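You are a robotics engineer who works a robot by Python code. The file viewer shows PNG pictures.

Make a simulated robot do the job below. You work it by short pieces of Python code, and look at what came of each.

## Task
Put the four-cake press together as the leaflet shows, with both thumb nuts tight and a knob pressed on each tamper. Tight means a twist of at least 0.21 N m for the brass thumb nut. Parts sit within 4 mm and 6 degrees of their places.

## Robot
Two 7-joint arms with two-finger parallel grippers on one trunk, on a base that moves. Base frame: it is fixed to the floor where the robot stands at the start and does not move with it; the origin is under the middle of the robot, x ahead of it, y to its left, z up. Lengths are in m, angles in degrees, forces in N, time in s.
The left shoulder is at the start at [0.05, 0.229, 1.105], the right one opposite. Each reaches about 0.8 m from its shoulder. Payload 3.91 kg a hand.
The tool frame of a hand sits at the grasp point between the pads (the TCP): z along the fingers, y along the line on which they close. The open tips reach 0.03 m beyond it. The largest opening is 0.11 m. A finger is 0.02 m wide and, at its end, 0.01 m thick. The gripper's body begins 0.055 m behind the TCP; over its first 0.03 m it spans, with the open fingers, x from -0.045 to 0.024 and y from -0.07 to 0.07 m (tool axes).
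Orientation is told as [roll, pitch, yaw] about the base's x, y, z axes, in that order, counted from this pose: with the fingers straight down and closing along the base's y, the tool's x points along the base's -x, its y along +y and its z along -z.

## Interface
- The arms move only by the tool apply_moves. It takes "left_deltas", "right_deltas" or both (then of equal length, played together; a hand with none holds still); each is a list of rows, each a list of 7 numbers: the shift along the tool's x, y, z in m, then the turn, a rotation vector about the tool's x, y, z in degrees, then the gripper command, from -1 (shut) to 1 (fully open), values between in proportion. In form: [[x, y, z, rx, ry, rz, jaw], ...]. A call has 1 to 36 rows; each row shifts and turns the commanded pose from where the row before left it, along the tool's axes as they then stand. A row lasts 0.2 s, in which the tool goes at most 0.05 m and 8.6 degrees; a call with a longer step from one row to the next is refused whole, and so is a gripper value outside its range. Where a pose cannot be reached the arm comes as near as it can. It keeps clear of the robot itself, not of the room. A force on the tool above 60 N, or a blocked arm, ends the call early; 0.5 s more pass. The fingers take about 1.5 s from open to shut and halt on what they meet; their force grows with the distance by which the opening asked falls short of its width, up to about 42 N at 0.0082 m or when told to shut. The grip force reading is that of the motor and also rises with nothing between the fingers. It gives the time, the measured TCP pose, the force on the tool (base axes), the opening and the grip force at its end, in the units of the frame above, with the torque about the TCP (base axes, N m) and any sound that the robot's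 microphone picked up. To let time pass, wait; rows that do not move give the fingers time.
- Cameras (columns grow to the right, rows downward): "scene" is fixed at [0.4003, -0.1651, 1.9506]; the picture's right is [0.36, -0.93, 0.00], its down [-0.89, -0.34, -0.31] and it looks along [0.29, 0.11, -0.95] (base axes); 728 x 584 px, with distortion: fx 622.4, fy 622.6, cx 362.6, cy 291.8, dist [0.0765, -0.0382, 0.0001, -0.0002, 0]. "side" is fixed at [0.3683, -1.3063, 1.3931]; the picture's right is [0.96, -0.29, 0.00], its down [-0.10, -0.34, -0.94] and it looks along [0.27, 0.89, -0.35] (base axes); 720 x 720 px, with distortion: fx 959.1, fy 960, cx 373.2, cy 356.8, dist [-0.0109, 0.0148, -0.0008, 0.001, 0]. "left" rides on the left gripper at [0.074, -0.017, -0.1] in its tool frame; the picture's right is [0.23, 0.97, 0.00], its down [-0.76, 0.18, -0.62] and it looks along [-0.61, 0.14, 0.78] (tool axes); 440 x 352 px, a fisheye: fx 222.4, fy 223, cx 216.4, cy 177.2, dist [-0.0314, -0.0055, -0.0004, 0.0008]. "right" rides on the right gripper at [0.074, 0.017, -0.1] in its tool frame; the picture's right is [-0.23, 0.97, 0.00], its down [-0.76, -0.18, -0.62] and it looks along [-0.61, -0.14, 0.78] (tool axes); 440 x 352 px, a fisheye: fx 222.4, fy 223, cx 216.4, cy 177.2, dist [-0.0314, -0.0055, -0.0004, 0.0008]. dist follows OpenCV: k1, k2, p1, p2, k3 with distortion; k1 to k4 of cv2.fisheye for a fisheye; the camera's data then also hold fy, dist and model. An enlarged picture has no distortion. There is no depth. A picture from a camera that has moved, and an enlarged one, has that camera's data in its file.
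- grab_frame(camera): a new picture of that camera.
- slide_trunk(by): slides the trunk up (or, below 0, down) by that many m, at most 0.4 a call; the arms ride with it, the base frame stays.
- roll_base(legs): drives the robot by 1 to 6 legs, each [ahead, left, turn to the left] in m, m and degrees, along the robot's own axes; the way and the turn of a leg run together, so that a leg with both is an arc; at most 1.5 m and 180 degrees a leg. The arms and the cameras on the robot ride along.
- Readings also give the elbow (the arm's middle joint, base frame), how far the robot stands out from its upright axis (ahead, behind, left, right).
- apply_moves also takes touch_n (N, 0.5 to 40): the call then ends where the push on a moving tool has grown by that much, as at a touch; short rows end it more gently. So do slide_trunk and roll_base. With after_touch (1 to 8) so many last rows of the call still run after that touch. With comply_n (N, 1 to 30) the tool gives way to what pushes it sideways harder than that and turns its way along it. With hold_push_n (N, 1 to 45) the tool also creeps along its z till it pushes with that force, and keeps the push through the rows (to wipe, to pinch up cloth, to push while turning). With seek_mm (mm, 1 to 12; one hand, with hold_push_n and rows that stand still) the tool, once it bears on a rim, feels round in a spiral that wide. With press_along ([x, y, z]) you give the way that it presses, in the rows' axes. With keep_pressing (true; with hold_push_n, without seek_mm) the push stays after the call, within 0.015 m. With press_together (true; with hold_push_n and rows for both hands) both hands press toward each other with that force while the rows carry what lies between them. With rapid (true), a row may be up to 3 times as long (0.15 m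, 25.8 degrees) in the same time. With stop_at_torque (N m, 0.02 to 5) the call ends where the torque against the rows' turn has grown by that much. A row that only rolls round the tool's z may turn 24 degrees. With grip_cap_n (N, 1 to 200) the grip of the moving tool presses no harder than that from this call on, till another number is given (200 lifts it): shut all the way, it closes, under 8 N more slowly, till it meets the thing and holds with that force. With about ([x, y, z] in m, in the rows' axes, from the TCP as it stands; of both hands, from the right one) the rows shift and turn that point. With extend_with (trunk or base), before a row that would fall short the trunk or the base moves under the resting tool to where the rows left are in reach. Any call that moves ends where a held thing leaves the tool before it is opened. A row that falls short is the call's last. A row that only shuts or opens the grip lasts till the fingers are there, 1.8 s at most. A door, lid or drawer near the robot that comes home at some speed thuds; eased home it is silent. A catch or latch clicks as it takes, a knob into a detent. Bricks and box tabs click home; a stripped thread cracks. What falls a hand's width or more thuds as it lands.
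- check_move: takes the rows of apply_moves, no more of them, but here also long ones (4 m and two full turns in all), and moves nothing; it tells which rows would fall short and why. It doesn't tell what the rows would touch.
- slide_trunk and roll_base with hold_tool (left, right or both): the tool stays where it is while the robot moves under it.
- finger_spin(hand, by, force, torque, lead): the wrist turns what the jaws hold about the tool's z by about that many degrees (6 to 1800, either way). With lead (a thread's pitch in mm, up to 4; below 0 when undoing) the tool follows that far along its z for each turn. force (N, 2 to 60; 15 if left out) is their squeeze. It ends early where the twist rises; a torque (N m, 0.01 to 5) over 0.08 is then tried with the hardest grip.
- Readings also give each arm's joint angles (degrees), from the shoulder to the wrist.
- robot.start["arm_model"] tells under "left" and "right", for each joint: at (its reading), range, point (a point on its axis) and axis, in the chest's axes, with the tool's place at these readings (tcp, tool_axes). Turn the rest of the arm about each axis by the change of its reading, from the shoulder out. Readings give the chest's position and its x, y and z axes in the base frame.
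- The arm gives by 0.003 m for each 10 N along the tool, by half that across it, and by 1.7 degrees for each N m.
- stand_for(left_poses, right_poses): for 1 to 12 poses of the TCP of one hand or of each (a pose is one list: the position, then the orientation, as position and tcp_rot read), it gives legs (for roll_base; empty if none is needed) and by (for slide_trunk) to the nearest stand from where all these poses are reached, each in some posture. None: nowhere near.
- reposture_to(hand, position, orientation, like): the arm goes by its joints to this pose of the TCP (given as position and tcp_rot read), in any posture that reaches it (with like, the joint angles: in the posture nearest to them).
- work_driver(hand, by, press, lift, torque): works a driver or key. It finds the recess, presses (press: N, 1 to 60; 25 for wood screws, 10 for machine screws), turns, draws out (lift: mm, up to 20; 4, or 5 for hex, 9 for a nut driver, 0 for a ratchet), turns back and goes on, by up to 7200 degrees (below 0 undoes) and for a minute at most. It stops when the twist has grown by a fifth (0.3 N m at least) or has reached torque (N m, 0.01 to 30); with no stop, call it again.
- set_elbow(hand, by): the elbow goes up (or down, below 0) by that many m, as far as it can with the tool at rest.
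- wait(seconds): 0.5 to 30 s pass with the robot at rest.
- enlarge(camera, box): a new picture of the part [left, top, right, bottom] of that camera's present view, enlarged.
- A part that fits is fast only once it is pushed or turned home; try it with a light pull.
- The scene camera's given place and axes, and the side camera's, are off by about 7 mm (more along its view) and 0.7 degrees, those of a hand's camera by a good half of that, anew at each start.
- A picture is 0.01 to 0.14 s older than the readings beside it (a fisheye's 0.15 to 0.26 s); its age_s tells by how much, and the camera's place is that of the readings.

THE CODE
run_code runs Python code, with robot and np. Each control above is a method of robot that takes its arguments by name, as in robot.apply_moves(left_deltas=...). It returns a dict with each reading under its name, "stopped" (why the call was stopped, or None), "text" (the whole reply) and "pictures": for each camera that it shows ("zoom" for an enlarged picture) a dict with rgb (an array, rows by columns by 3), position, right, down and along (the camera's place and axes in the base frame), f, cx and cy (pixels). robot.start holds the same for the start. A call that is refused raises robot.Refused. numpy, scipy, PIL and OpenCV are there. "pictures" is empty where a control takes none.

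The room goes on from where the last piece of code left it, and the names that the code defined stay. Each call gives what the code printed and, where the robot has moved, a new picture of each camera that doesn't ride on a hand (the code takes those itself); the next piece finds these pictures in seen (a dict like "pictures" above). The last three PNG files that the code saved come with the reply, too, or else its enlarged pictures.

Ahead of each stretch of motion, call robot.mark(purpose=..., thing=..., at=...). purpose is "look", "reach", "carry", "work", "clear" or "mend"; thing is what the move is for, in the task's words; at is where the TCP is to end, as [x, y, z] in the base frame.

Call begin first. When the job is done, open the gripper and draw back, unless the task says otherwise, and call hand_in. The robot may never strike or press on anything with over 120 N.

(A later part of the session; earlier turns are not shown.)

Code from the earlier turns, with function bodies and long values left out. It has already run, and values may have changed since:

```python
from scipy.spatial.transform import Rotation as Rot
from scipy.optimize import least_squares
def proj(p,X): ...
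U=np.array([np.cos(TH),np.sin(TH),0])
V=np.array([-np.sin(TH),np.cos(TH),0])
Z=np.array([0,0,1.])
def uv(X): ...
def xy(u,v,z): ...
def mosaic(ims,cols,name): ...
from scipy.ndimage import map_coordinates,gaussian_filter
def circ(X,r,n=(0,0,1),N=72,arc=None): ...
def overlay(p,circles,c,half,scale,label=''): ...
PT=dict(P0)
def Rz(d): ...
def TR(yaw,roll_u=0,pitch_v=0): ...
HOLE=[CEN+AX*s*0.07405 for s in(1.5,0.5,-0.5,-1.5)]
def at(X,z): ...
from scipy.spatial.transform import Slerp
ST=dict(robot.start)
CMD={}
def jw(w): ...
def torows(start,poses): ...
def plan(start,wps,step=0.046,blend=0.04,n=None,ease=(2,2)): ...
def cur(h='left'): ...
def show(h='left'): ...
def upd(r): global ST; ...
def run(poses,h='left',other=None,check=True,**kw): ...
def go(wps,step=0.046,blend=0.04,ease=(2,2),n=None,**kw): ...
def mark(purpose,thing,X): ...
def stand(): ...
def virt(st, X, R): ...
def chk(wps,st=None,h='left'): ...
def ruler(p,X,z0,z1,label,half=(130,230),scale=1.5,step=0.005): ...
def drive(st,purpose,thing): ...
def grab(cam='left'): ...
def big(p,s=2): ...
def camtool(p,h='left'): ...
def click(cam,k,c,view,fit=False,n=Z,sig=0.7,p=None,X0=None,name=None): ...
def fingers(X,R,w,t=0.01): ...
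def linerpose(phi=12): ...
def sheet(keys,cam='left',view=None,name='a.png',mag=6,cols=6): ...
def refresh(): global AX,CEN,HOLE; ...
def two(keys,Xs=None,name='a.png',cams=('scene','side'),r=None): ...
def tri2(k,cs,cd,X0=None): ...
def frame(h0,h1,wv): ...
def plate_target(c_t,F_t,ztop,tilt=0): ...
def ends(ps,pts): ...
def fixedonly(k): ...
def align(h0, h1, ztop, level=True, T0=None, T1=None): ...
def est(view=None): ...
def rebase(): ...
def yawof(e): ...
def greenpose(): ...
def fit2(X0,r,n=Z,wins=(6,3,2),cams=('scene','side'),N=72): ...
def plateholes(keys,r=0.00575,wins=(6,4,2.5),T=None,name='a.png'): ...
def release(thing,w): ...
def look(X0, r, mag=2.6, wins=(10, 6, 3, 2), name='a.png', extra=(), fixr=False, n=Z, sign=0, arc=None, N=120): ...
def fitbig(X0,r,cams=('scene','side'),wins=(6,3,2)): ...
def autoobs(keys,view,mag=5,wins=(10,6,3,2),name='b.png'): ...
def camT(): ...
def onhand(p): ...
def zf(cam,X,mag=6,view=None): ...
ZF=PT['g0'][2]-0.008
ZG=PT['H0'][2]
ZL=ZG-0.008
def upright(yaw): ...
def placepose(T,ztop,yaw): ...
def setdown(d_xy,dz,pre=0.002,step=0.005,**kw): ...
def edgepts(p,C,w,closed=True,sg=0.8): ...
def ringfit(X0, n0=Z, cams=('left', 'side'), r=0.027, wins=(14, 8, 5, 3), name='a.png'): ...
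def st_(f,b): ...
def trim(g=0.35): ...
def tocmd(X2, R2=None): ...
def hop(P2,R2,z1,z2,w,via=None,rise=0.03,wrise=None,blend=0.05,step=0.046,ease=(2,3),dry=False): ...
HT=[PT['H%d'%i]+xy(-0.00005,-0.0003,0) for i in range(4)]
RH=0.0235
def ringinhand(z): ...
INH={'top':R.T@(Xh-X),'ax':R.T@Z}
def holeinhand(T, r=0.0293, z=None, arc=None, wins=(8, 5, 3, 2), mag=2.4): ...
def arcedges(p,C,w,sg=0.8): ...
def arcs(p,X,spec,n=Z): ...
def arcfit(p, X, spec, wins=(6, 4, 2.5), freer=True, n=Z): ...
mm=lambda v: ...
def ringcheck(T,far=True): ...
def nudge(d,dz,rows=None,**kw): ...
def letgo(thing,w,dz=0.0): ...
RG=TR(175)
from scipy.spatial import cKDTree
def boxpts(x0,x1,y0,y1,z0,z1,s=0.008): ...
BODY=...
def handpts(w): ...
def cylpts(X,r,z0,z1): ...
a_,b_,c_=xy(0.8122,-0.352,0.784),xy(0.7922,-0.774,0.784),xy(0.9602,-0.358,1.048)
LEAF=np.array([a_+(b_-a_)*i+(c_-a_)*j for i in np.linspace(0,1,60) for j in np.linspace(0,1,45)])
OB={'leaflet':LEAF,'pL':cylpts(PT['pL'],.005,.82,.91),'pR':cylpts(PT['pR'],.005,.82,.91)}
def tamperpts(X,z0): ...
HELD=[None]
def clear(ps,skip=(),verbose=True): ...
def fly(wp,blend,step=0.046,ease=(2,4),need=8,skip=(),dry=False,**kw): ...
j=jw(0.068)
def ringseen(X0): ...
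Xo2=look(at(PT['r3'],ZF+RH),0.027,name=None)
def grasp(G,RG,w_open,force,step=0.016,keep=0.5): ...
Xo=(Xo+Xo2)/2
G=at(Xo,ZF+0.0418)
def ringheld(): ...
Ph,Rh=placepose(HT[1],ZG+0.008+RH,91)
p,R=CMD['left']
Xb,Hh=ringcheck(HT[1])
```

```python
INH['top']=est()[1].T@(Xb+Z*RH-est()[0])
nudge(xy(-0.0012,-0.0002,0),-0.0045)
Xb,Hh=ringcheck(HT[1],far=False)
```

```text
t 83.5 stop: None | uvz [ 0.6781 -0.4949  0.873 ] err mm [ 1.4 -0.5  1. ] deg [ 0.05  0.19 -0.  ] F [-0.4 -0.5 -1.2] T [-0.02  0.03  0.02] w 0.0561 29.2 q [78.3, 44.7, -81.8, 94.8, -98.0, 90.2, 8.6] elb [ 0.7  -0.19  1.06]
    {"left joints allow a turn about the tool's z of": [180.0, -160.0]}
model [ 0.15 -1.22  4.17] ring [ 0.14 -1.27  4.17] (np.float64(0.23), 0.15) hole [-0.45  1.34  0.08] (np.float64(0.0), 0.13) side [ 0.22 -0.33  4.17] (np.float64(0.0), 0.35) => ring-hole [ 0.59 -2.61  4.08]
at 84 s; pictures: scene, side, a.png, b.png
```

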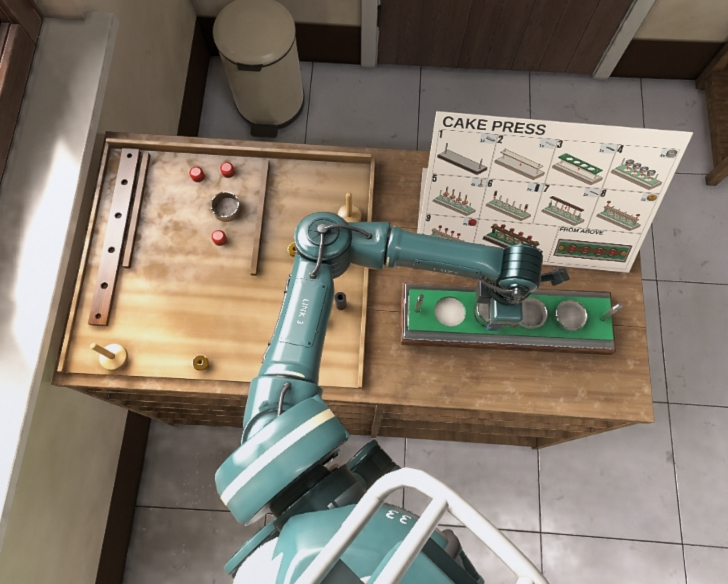

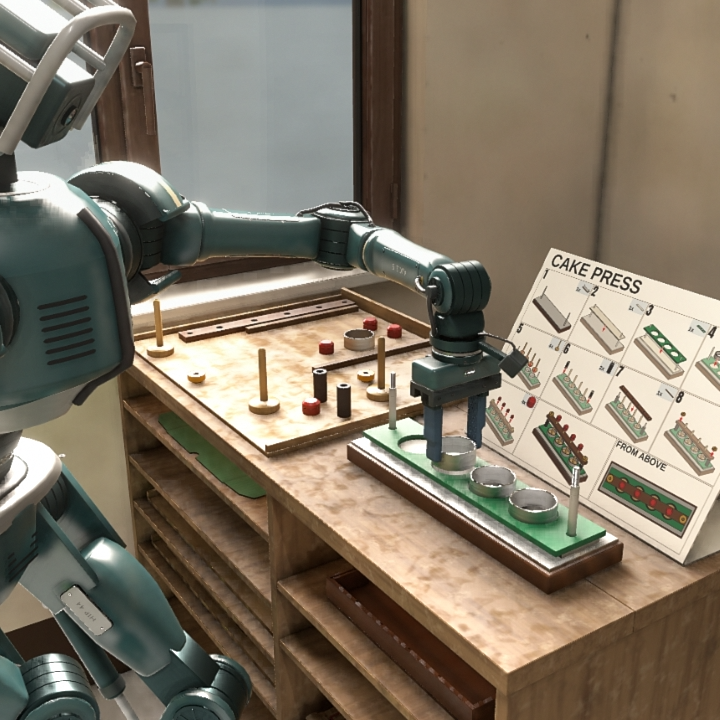

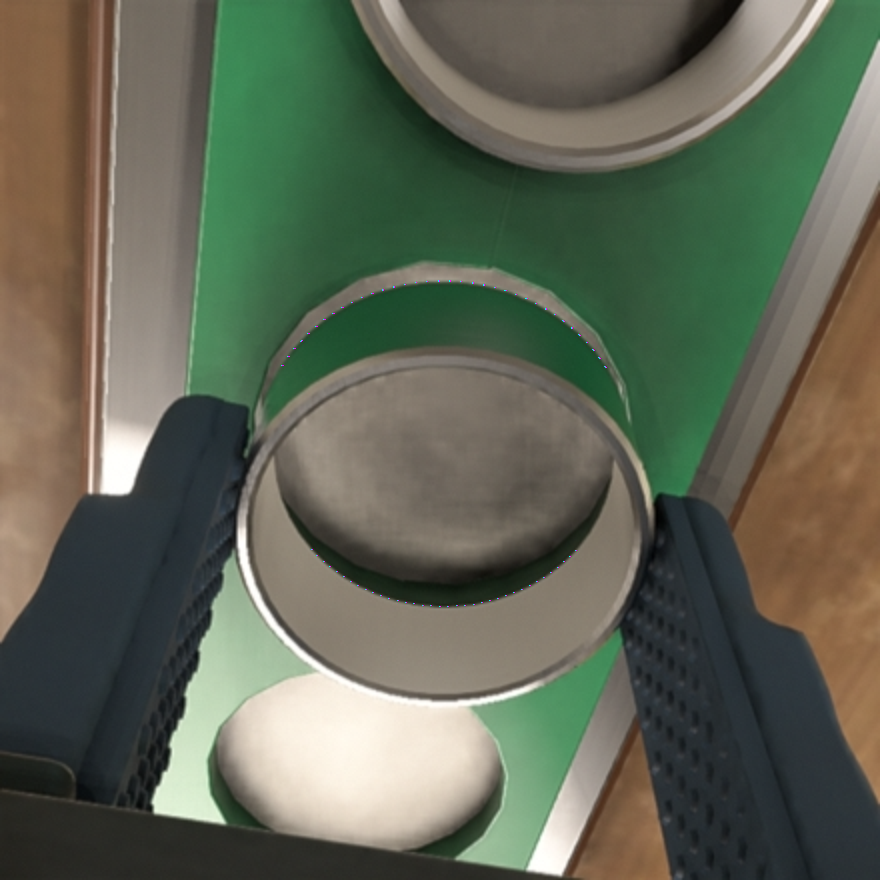

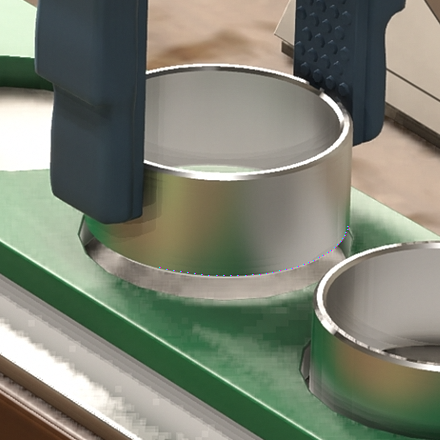

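```python
def arcedges(p,C,w,pol=0,cen=None,sg=0.8):
    if '_g' not in p: p['_g']=np.stack([gaussian_filter(p['rgb'][...,i].astype(float),sg) for i in range(3)])
    G=p['_g'];q=proj(p,C);t=np.gradient(q,axis=0);nn=np.c_[t[:,1],-t[:,0]];nn/=np.linalg.norm(nn,axis=1)[:,None]
    if cen is not None: nn*=np.sign(((q-cen)*nn).sum(1))[:,None]
    s=np.arange(-w-0.5,w+0.51,0.25);pts=q[:,None]+s[None,:,None]*nn[:,None]
    pr=np.stack([map_coordinates(g,[pts[...,1],pts[...,0]],order=1,mode='nearest') for g in G]);df=pr[...,4:]-pr[...,:-4];sc=s[2:-2]
    gm=np.linalg.norm(df,axis=0) if pol==0 else np.maximum(pol*df[0],0)*1.5
    j=gm.argmax(1);mx=gm.max(1);ww=np.where(abs(sc[None]-sc[j][:,None])<=1.0,np.maximum(gm-0.6*mx[:,None],0),0)
    return q+((ww*sc).sum(1)/(ww.sum(1)+1e-9))[:,None]*nn,nn,np.sqrt(np.minimum(mx/10,1))
def arcfit(p,X,spec,wins=(6,4,2.5),freer=True,n=Z):
    X=np.array(X);f=arcs(p,X,[s[:4] for s in spec],n);dr=0
    for w in wins:
        E=[arcedges(p,C,w,s[4] if len(s)>4 else 0,proj(p,X+np.array(n)*s[1])[0]) for C,s in zip(f(X,dr),spec)]
        so=least_squares(lambda x:np.concatenate([wt*((proj(p,C)-e)*nn).sum(1) for C,(e,nn,wt) in zip(f(X+[x[0]*1e-3,x[1]*1e-3,0],dr+x[2]*1e-3),E)]+[[(x[2]+dr*1e3)*(1 if freer else 100)]]),np.zeros(3),loss='cauchy',f_scale=0.5)
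        x=so.x;X=X+[x[0]*1e-3,x[1]*1e-3,0];dr+=x[2]*1e-3
    return X,f(X,dr),(round(float(dr*1e3),2),round(float(np.median(abs(so.fun))),2))
def ringcheck(T,far=True):
    X,R=est();bot=X+R@INH['top']-Z*RH;p=zf('left',at(T,ZG+0.008),2.8)
    Xb,C1,e1=arcfit(p,bot,[(0.028,0.0007,-55,55,1),(0.026,0.0003,125,235,1)])
    Hh,C2,e2=arcfit(p,at(T,ZG),[(0.0293,0,-55,55,-1)],freer=False,wins=(8,5,3))
    overlay(p,C1+C2,(220,220),220,2).save('a.png')
    ps=zf('side',bot);Xs,C3,e3=arcfit(ps,bot,[(0.028,0.0007,-25,85)],freer=False)
    print('model',mm(bot-T),'ring',mm(Xb-T),e1,'hole',mm(Hh-T),e2,'side',mm(Xs-T),e3,'=> ring-hole',mm(Xb-Hh));return Xb,Hh
Xb,Hh=ringcheck(HT[1])
```

```text
model [ 0.15 -1.22  4.17] ring [ 0.14 -1.27  4.17] (0.22, 0.15) hole [ 0.11 -1.17  0.08] (0.0, 0.33) side [ 0.22 -0.33  4.17] (0.0, 0.35) => ring-hole [ 0.03 -0.1   4.08]
at 84 s; pictures: a.png
```

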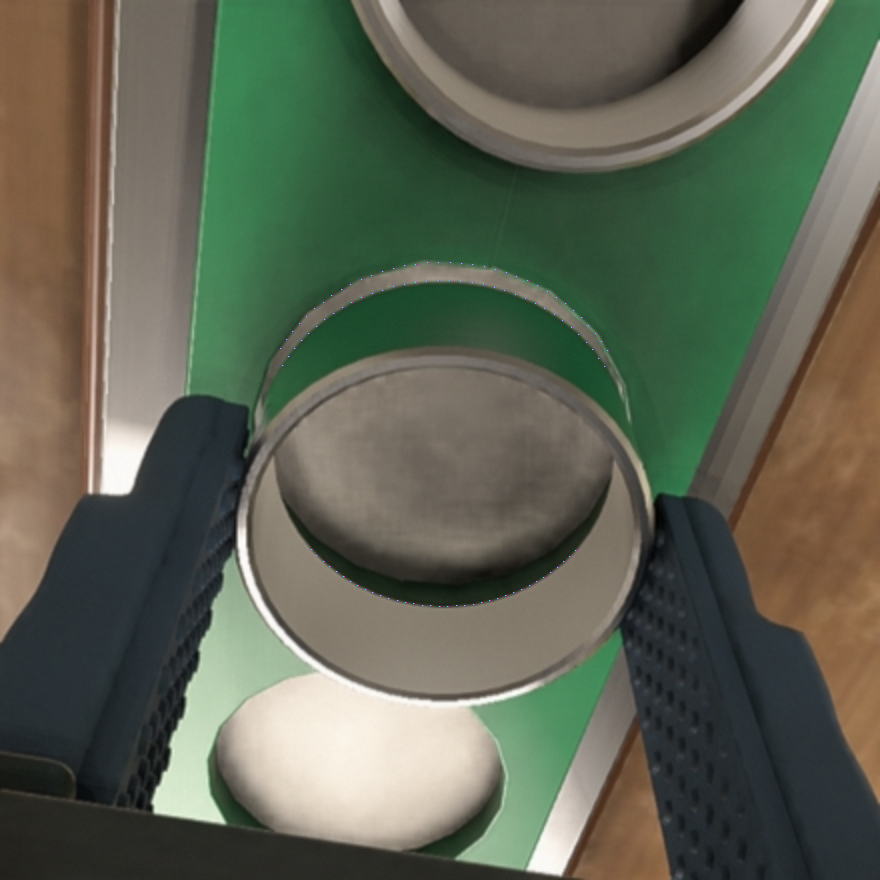

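```python
nudge(xy(0,0.0002,0),-0.0122,rows=[(1,0.2),(1,0.45),(1,0.75),(1,1)])
X,R=est();Xr,nr=ringfit(X+R@INH['top'],Z,wins=(8,5,3));print(mm(Xr-HT[1]),np.degrees(np.arcsin(uv(nr)[:2])))
```

```text
t 84.6 stop: None | uvz [ 0.6785 -0.4927  0.8605] err mm [1.8 1.5 0.7] deg [ 0.05  0.19 -0.  ] F [ 0.3 -0.2 -1. ] T [0.02 0.04 0.01] w 0.0561 29.0 q [77.2, 44.8, -82.2, 94.6, -98.9, 89.0, 8.5] elb [ 0.7  -0.19  1.06]
    {"left joints allow a turn about the tool's z of": [180.0, -160.0]}
[ 0.61  1.59 16.03] [-0.0543  0.1672]
at 85 s; pictures: scene, side, a.png
```

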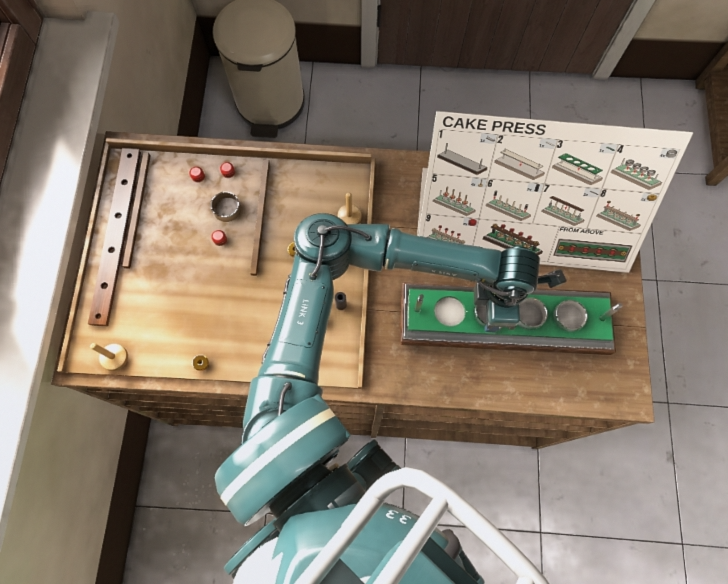

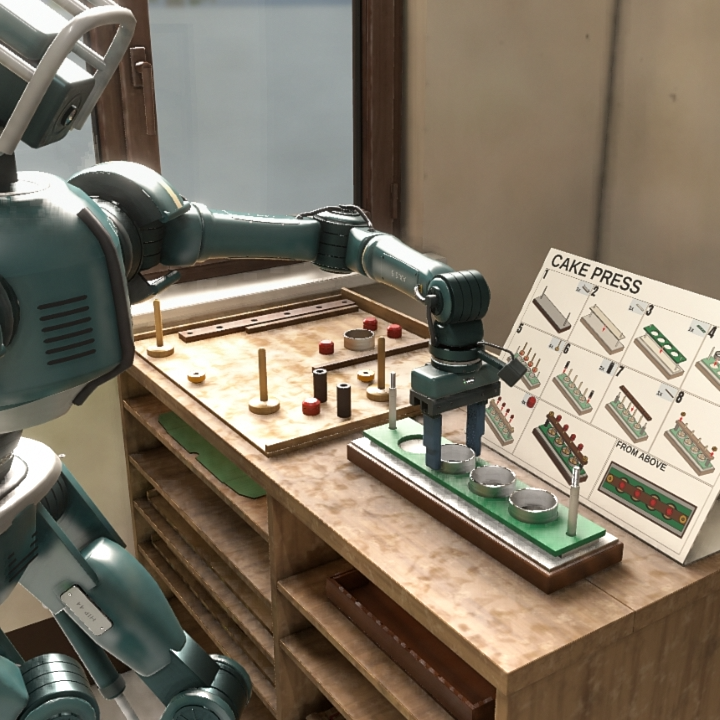

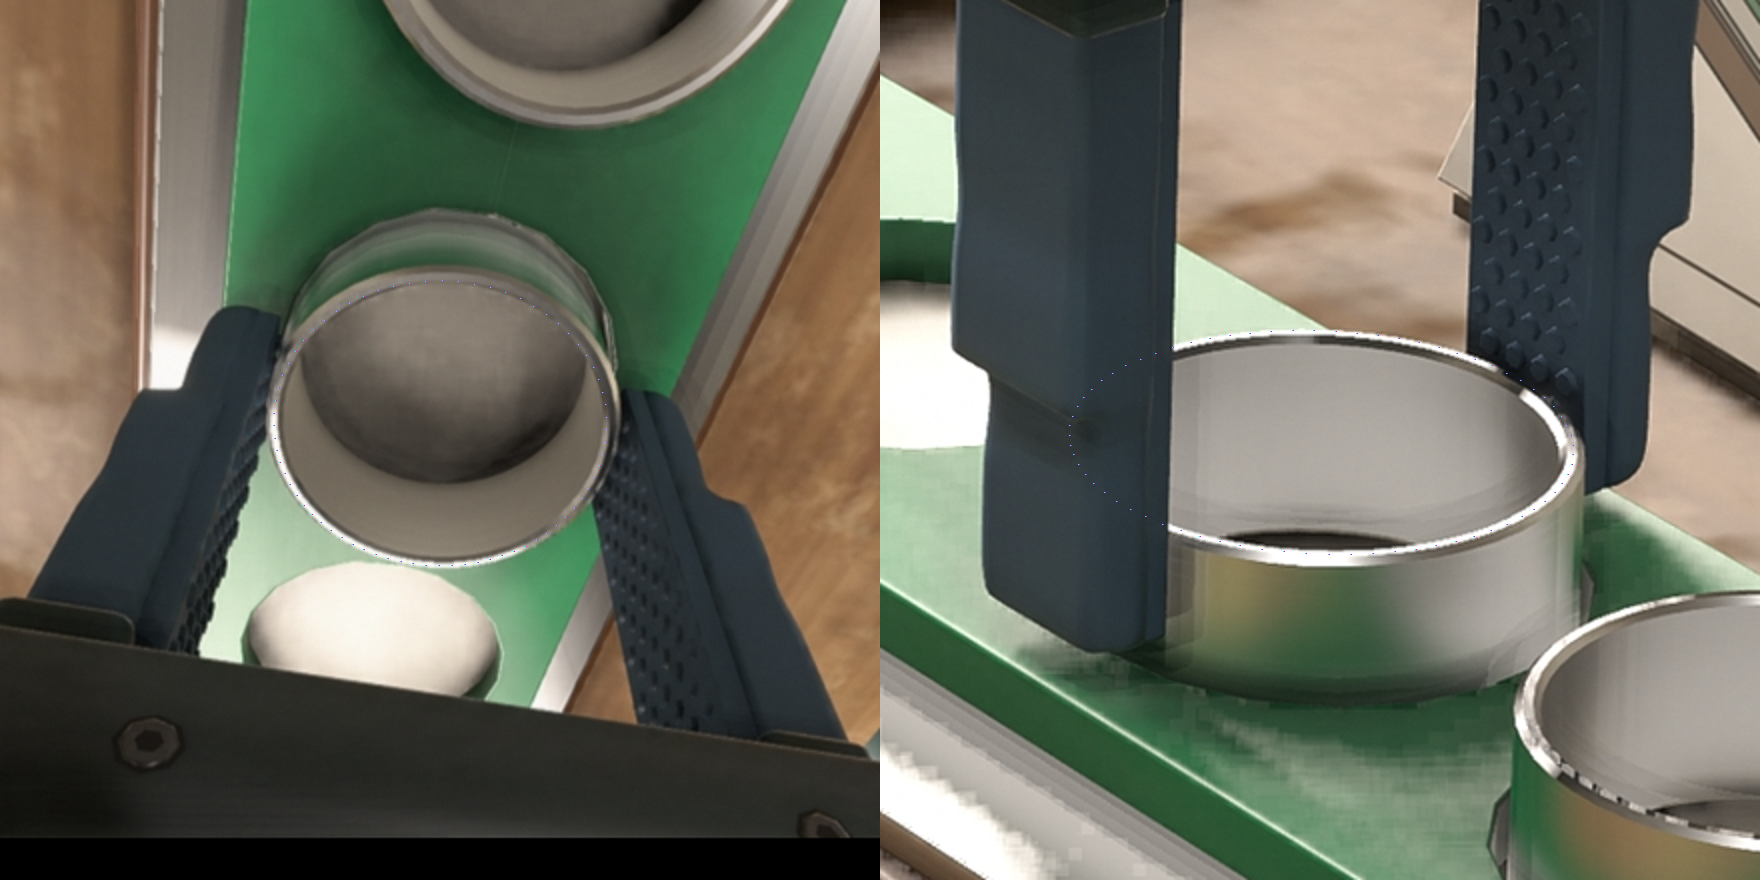

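```python
letgo('third ring',0.066);HELD[0]=None;OB['R1']=cylpts(HT[1],.028,ZL,ZL+.024)
G=at(PT['r4'],ZF+0.0418);RG=TR(172);mark('reach','fourth ring',G);p,R=CMD['left'];j=jw(0.068)
fly([(at(p,0.89),R,j),(at(p,0.965)+V*0.015,R@Rz(-3),j),(at(G,0.96)-V*0.02,RG,j),(at(G,0.862),RG,j)],[0.01,0.05,0.05],skip=('R1',))
Xo=ringseen(PT['r4'])
```

```text
t 85.2 stop: None | uvz [ 0.6786 -0.4928  0.8606] err mm [1.9 1.4 0.8] deg [ 0.05  0.19 -0.  ] F [-0.  -0.1 -0.4] T [-0.02 -0.03  0.03] w 0.066 0.1 q [77.2, 44.8, -82.2, 94.6, -98.9, 89.0, 8.4] elb [ 0.7  -0.19  1.06]
    {'left_mean force': [0.21, -0.14, 0.02], 'right_mean force': [-0.21, -0.12, -0.1], "left joints allow a turn about the tool's z of": [180.0, -160.0]}
clearance mm {'r4': 21, 'pL': 24, 't3': 42, 'R2': 44}
t 89.6 stop: None | uvz [0.8798 0.0358 0.8637] err mm [0.9 2.7 1.7] deg [-0.01 -0.1  -0.1 ] F [-0.4 -0.9  0.2] T [-0.01 -0.01  0.02] w 0.0682 0.1 q [74.2, 103.1, -89.5, 69.0, -81.2, 77.3, 5.1] elb [0.59 0.08 1.12]
    {"left joints allow a turn about the tool's z of": [170.0, -160.0]}
ring [0.02 0.63 0.  ] (-0.13, 0.15)
at 90 s; pictures: scene, side, a.png
```

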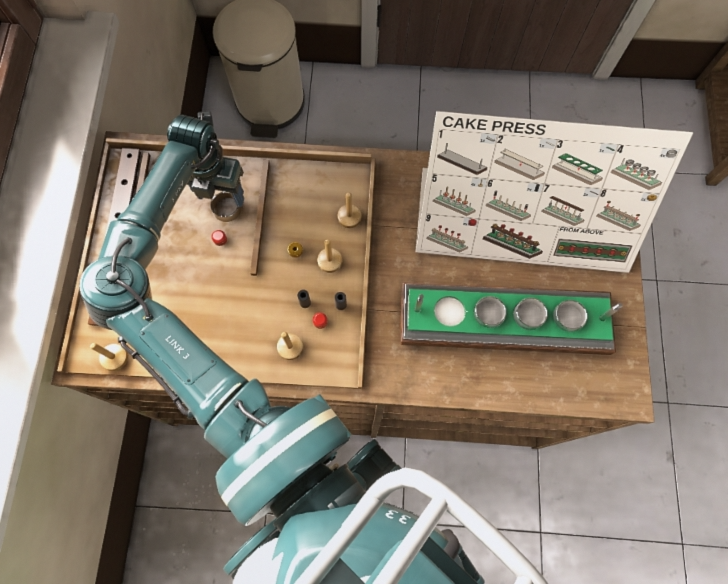

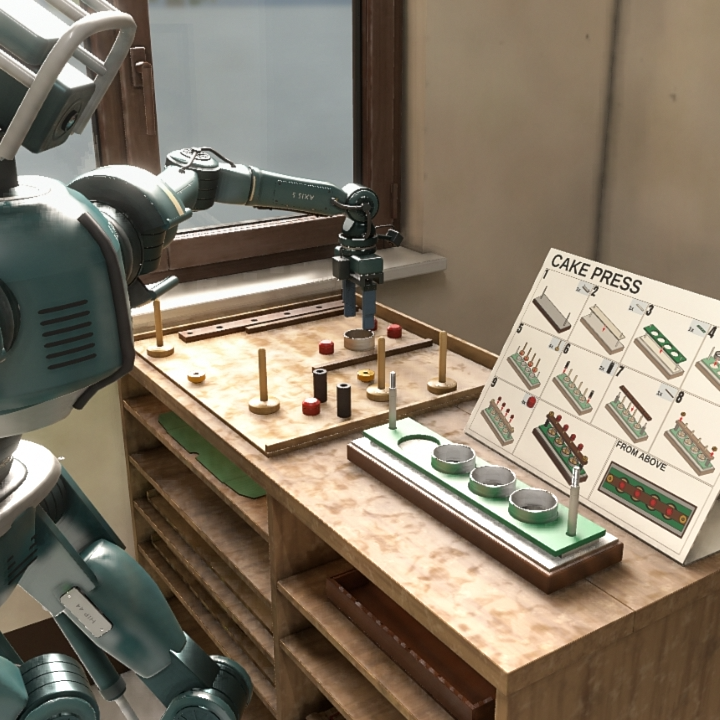

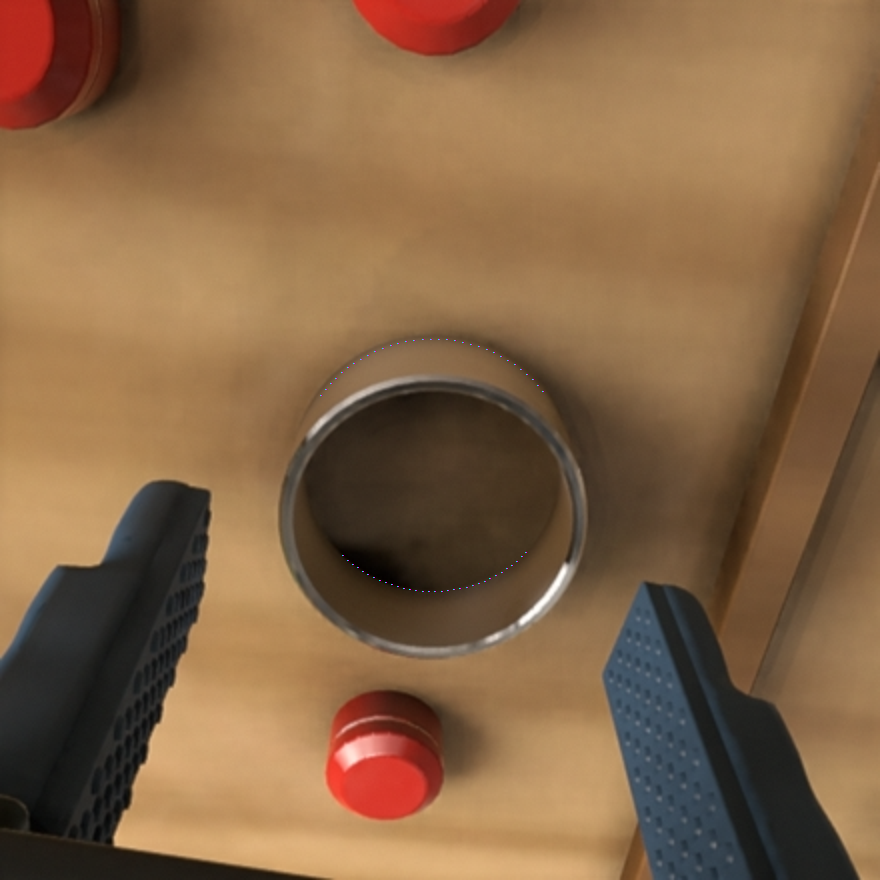

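```python
G=at(Xo,ZF+0.0418);grasp(G,RG,0.066,32,keep=0.7);ringheld();OB.pop('r4')
assert 0.054<ST['left_grip_width']<0.058 and abs(INH['top'][1])<0.0015
Ph,Rh=placepose(HT[0],ZG+0.008+RH,91);mark('carry','fourth ring',Ph-[0,0,0.016]);p,R=CMD['left']
fly([(at(p,0.86),R,-1),(at(p,0.965)-V*0.03,R@Rz(5),-1),(at(Ph,0.985),Rh,-1),(Ph,Rh,-1)],[0.01,0.06,0.04])
Xb,Hh=ringcheck(HT[0])
```

```text
t 91.4 stop: None | uvz [0.8772 0.0311 0.8309] err mm [-0.9 -1.   2. ] deg [-0.05  0.32 -0.16] F [-0.3  0.1 -0.7] T [0.   0.01 0.  ] w 0.056 28.4 q [72.2, 101.2, -94.2, 67.8, -78.0, 71.7, 4.6] elb [0.6  0.08 1.11]
    {"left joints allow a turn about the tool's z of": [170.0, -160.0]}
ring [0.04 0.25 0.  ] (0.21, 0.22)
{'top': array([ 0.0001, -0.0003,  0.0193]), 'ax': array([-0.0056,  0.002 , -1.    ])}
clearance mm {'R1': 18, 'k2': 25, 'pL': 26, 't3': 40, 'k4': 44}
t 95.6 stop: None | uvz [ 0.6765 -0.4194  0.8747] err mm [-0.7  0.8 -2.4] deg [ 0.18 -0.21  0.2 ] F [-0.3 -0.  -0.7] T [-0.02 -0.    0.  ] w 0.056 28.4 q [71.9, 57.4, -74.4, 108.6, -99.2, 93.6, 9.1] elb [ 0.7  -0.12  1.05]
    {"left joints allow a turn about the tool's z of": [180.0, -160.0]}
model [-0.46  0.66  5.02] ring [-0.    0.15  5.02] (0.3, 0.17) hole [0.13 0.35 0.  ] (-0.0, 0.32) side [0.11 0.17 5.02] (0.0, 0.21) => ring-hole [-0.13 -0.2   5.02]
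at 96 s; pictures: scene, side, a.png
```

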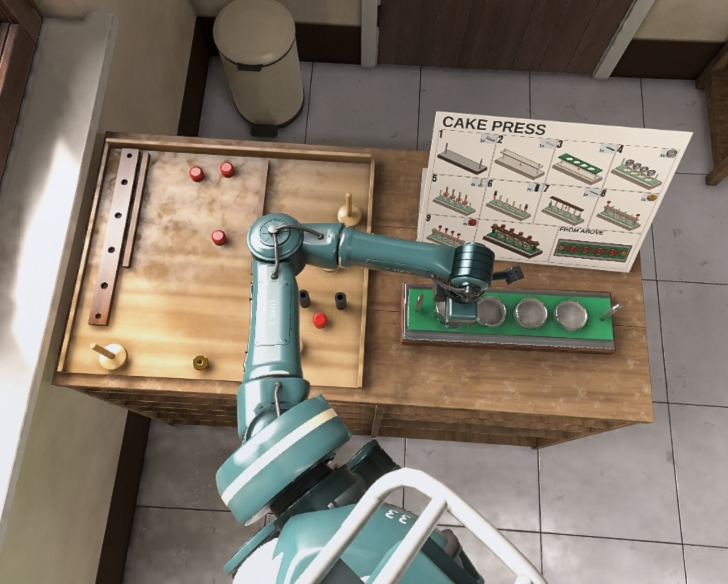

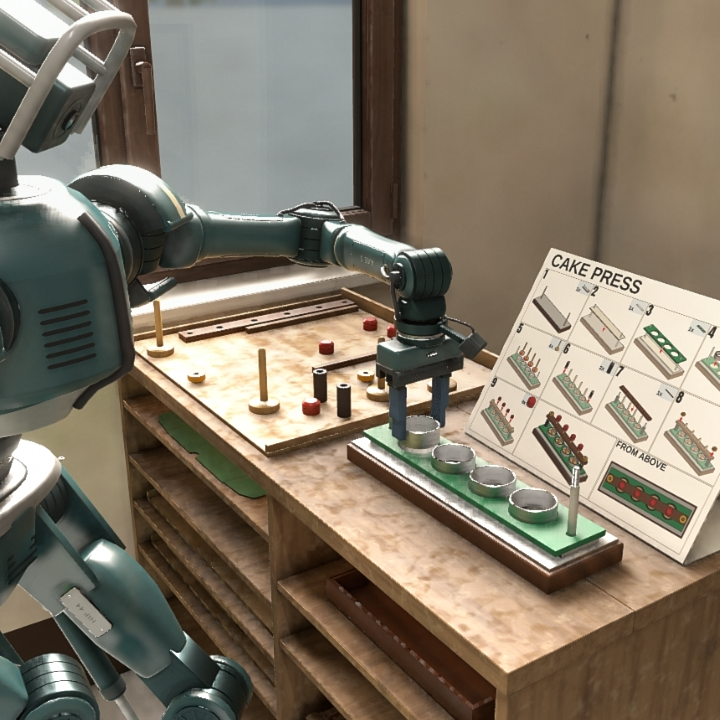

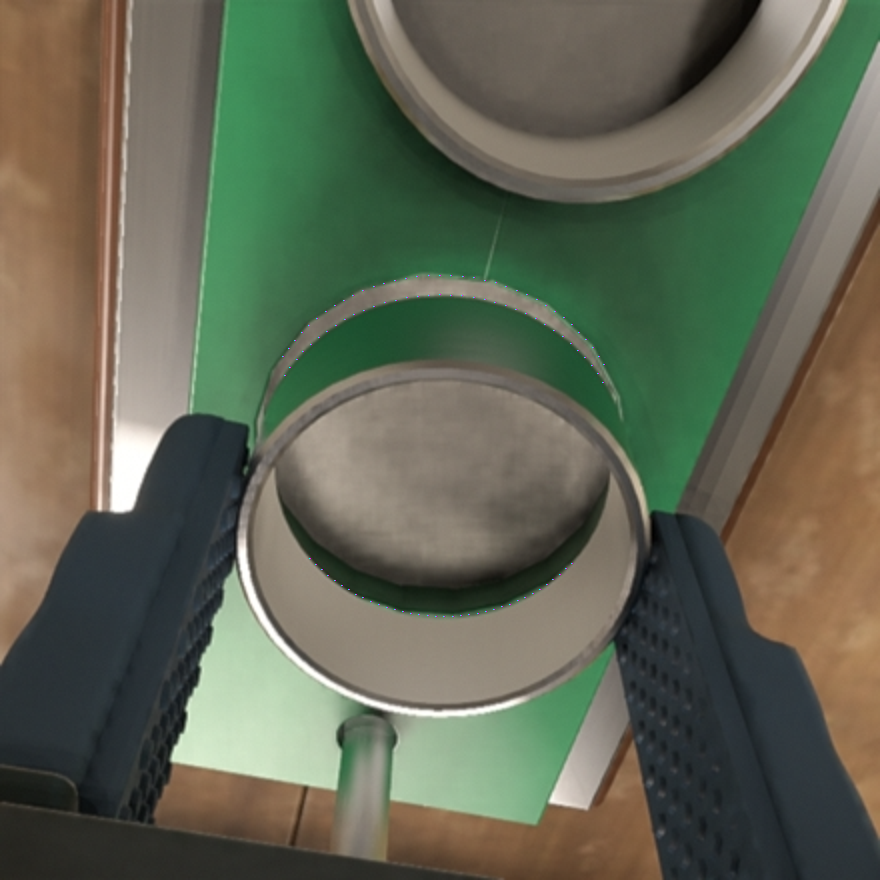

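```python
INH['top']=est()[1].T@(Xb+Z*RH-est()[0])
nudge(xy(0.0001,0.0003,0),-0.003,rows=[(1,1)])
Xb,Hh=ringcheck(HT[0]);d=at(Hh-Xb,0)
if np.linalg.norm(d)<0.0018:
    nudge(d*0.8,-(Xb[2]-ZL),rows=[(1,0.05),(1,0.35),(1,0.7),(1,1)])
    X,R=est();Xr,nr=ringfit(X+R@INH['top'],Z,wins=(8,5,3));print(mm(Xr-HT[0]),np.degrees(np.arcsin(uv(nr)[:2])))
```

```text
t 96.1 stop: None | uvz [ 0.6772 -0.4215  0.8721] err mm [-0.2 -1.5 -2. ] deg [ 0.18 -0.21  0.2 ] F [ 0.3  0.1 -1.3] T [0. 0. 0.] w 0.056 28.5 q [71.7, 57.2, -74.5, 108.4, -99.4, 93.4, 9.1] elb [ 0.7  -0.12  1.05]
    {"left joints allow a turn about the tool's z of": [180.0, -160.0]}
model [ 0.51 -1.32  2.67] ring [ 0.49 -1.2   2.67] (0.4, 0.14) hole [ 1.24 -1.45  0.  ] (-0.0, 0.29) side [ 0.33 -1.3   2.67] (0.0, 0.3) => ring-hole [-0.76  0.25  2.67]
t 97.2 stop: None | uvz [ 0.6782 -0.4202  0.8666] err mm [ 0.2 -0.1  3.2] deg [-0.01 -0.51  0.1 ] F [-2.6  2.2  6.3] T [-0.06 -0.08 -0.02] w 0.0564 29.1 q [71.0, 57.3, -74.8, 108.0, -100.2, 92.6, 8.6] elb [ 0.7  -0.12  1.05]
    {"left joints allow a turn about the tool's z of": [180.0, -160.0]}
[ 2.    0.29 21.42] [0.5964 2.4436]
at 97 s; pictures: scene, side, a.png
```

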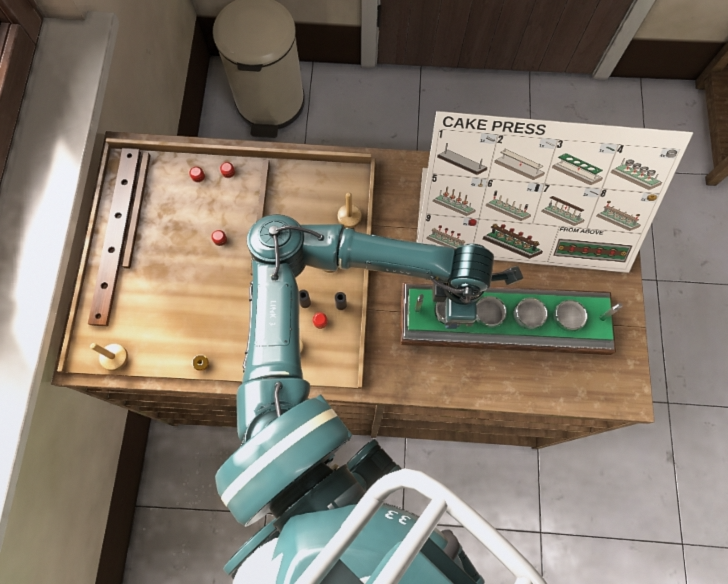

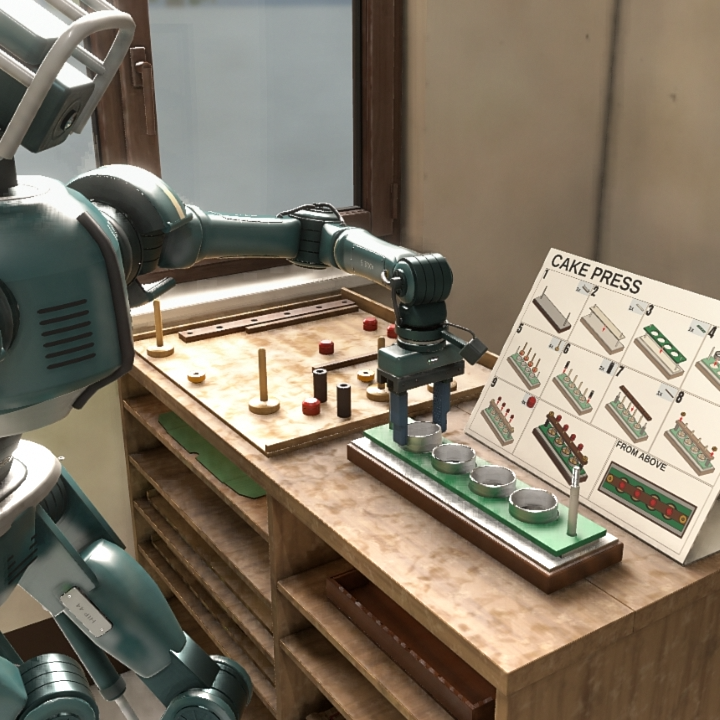

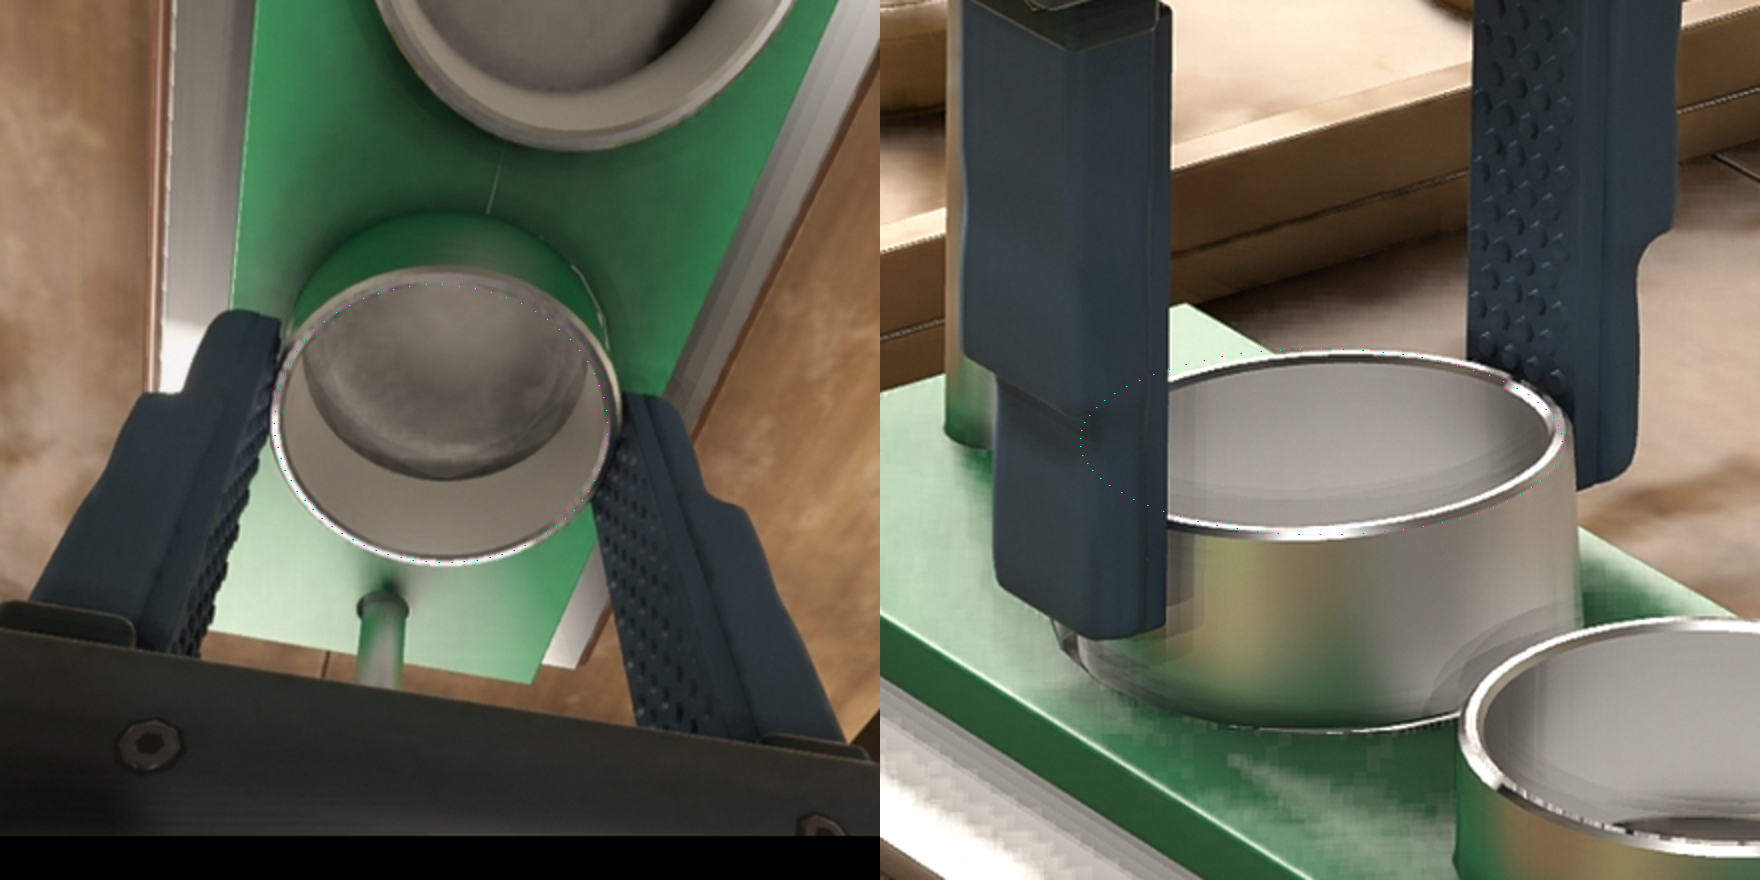

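```python
p,R=CMD['left'];d=xy(-0.0017,0.0014,0);mark('mend','fourth ring',p+d)
run([(p+Z*0.0045+d*0.4,R,-1),(p+Z*0.005+d,R,-1),(p+Z*0.0035+d,R,-1),(p+Z*0.0015+d,R,-1),(p+Z*0.0003+d,R,-1)])
X,R=est();Xr,nr=ringfit(X+R@INH['top'],Z,wins=(8,5,3));print(mm(Xr-HT[0]),np.degrees(np.arcsin(uv(nr)[:2])))
```

```text
t 98.5 stop: None | uvz [ 0.676  -0.4189  0.8633] err mm [-0.3 -0.2 -0.4] deg [ 0.18 -0.21  0.2 ] F [-1.1 -0.7  0.4] T [ 0.02 -0.02 -0.01] w 0.0558 28.5 q [70.6, 57.5, -74.8, 108.5, -100.2, 92.4, 8.9] elb [ 0.7  -0.12  1.04]
    {"left joints allow a turn about the tool's z of": [180.0, -160.0]}
[-0.79  2.18 18.77] [-0.7255  5.3547]
at 99 s; pictures: scene, side, a.png
```

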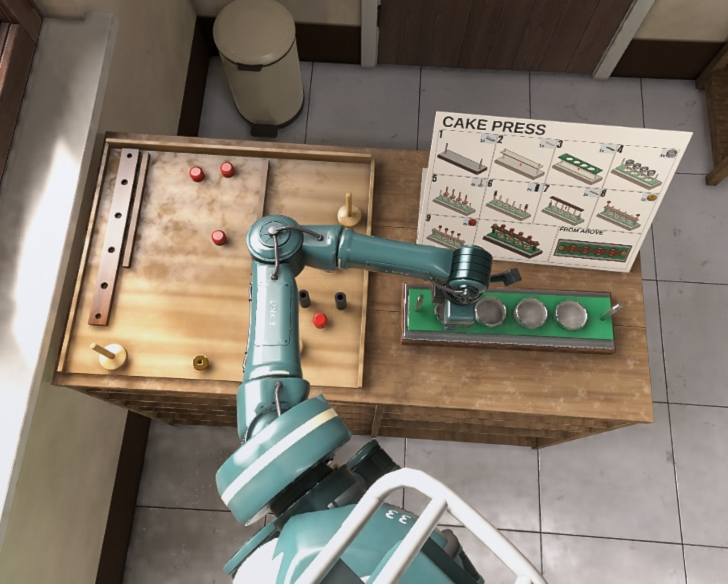

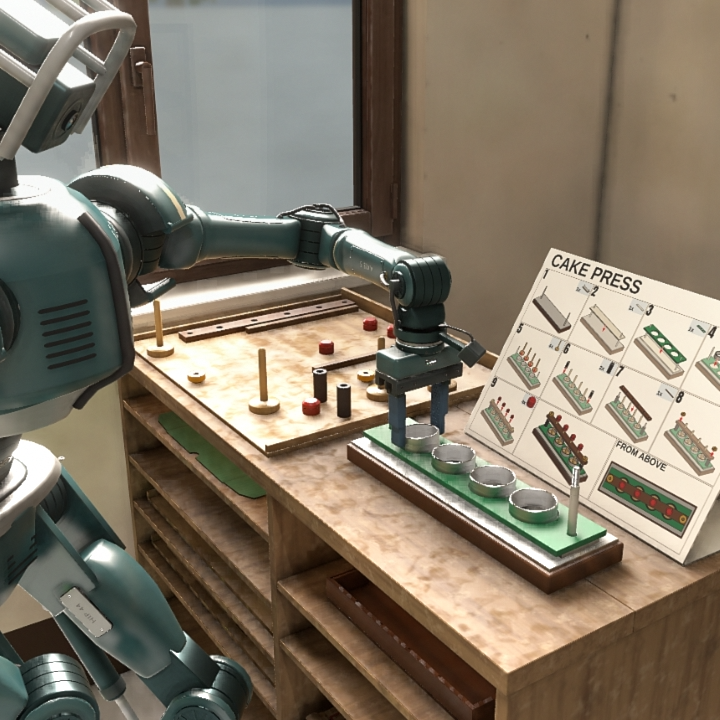

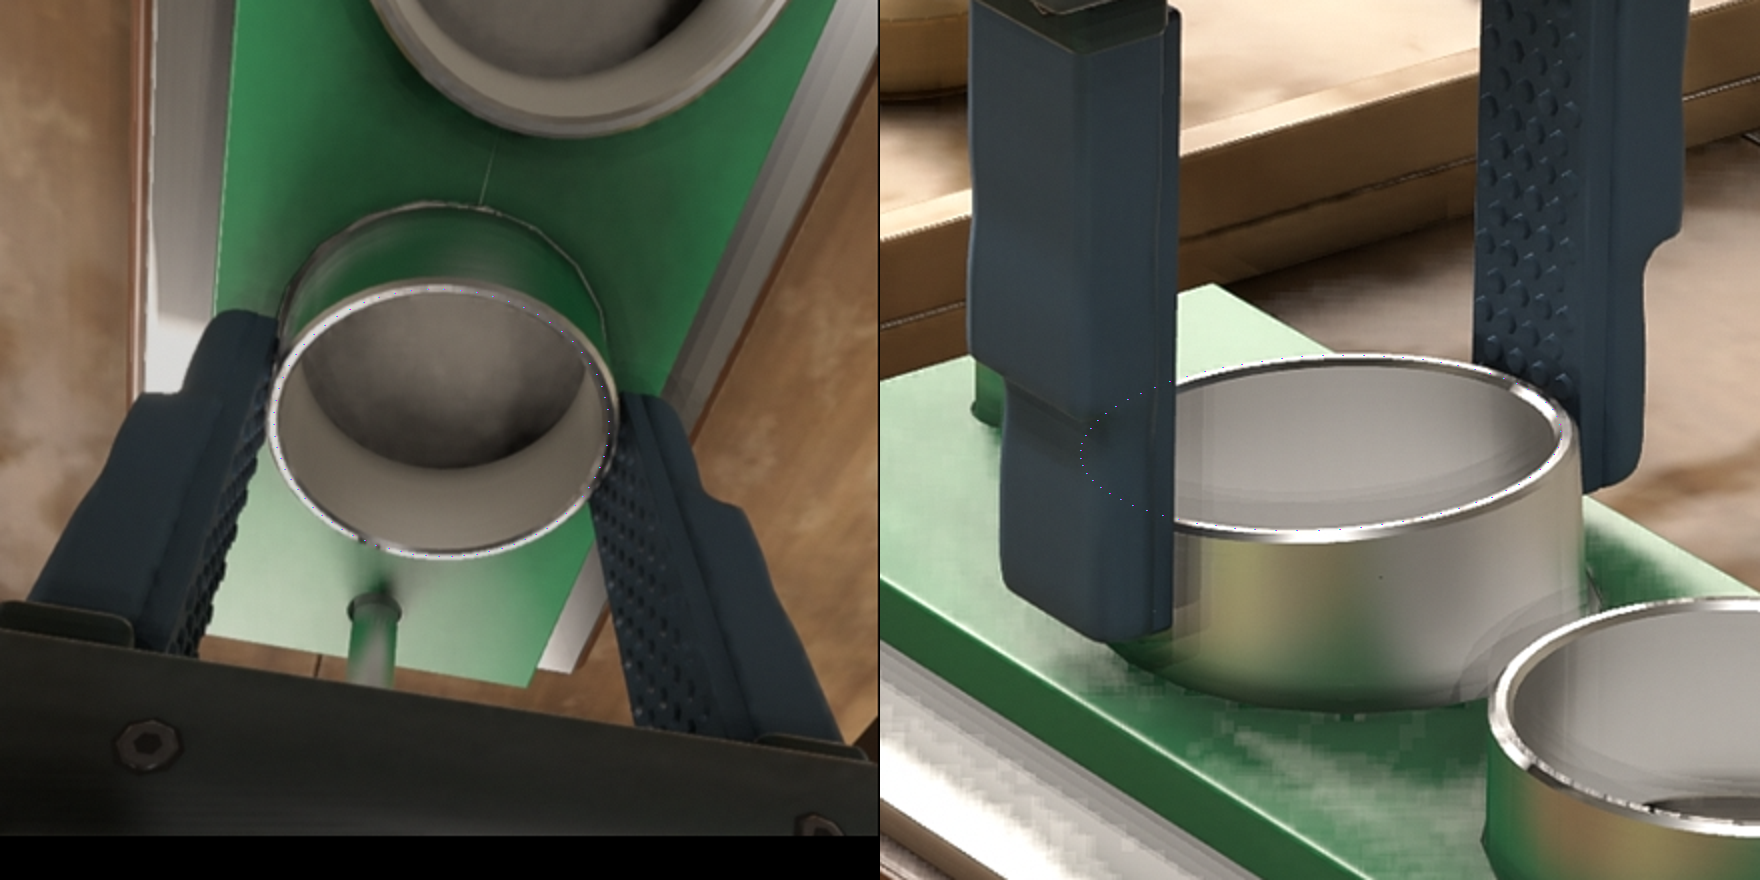

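```python
letgo('fourth ring',0.066);HELD[0]=None;OB['R0']=cylpts(HT[0],.028,ZL,ZL+.024)
TH_=PT['t4'][2]-ZF;print('tamper height',TH_)
G=PT['t4']-Z*0.004;RG=TR(135);mark('reach','first tamper',G);p,R=CMD['left']
fly([(at(p,0.89),R,jw(0.066)),(at(p,0.972)+V*0.01+U*0.01,R@Rz(-3),jw(0.06)),(at(G,0.985)-U*0.02,RG,jw(0.028)),(at(G,0.935),RG,jw(0.028))],[0.01,0.04,0.025],skip=('R0',))
def seated(i,name=None):
    Xr,nr=ringfit(at(HT[i],ZL+RH),Z,cams=('scene','side'),wins=(7,4,3),name=name);print(i,'vs hole',mm(Xr-HT[i]),'vs post line',mm(Xr-HOLE[i])[:2],np.round(np.degrees(np.arcsin(uv(nr)[:2])),1));return Xr
RC=[seated(i,'b.png' if i==0 else None) for i in range(4)]
def tampseen(X0,name='a.png'):
    est();p=zf('left',X0,5);Xt,C1,e1=arcfit(p,X0,[(0.0029,0,0,357)],wins=(9,5,3))
    pf=zf('left',at(X0,ZF+0.006),4);Xf,C2,e2=arcfit(pf,at(X0,ZF),[(0.0245,0.0015,-70,70)],wins=(9,5,3),freer=False)
    mosaic([overlay(p,C1,(220,220),220,2),overlay(pf,C2,(220,220),220,2)],2,name);print('top',mm(Xt-X0),e1,'foot',mm(Xf-at(X0,ZF)),e2);return Xt,Xf
Xt,Xf=tampseen(PT['t4'])
```

```text
t 99.1 stop: None | uvz [ 0.676  -0.4189  0.8633] err mm [-0.3 -0.2 -0.4] deg [ 0.18 -0.31  0.2 ] F [ 0.2 -0.2 -0.7] T [ 0.03 -0.02  0.01] w 0.0661 0.0 q [70.6, 57.5, -74.9, 108.5, -100.3, 92.4, 8.9] elb [ 0.7  -0.12  1.04]
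    {'left_mean force': [0.05, 0.09, -0.14], 'right_mean force': [0.02, 0.1, 0.17], "left joints allow a turn about the tool's z of": [180.0, -160.0]}
tamper height 0.10223844338596155
clearance mm {'t4': 17, 'pL': 35, 'R1': 45}
t 102.2 stop: None | uvz [ 0.8802 -0.2188  0.9354] err mm [ 4.1 -1.1  0.4] deg [ 0.    0.14 -0.2 ] F [-0.1 -0.4  0.7] T [-0.02 -0.01 -0.01] w 0.0283 0.2 q [73.1, 79.9, -66.3, 80.5, -93.8, 96.6, 2.9] elb [ 0.66 -0.01  1.09]
    {"left joints allow a turn about the tool's z of": [170.0, -160.0]}
0 vs hole [ 0.55  1.08 15.42] vs post line [0.11 0.22] [-0.1 -0.2]
1 vs hole [ 0.95  1.6  15.47] vs post line [0.47 0.8 ] [-0.1 -0.2]
2 vs hole [ 1.54  0.12 15.37] vs post line [ 0.9  -0.63] [-0.1 -0.2]
3 vs hole [ 0.89  1.74 15.36] vs post line [0.18 1.1 ] [-0.2 -0.2]
top [0.81 0.08 0.  ] (0.03, 0.66) foot [-1.43  1.27  0.  ] (0.0, 0.59)
at 102 s; pictures: scene, side, b.png, a.png
```

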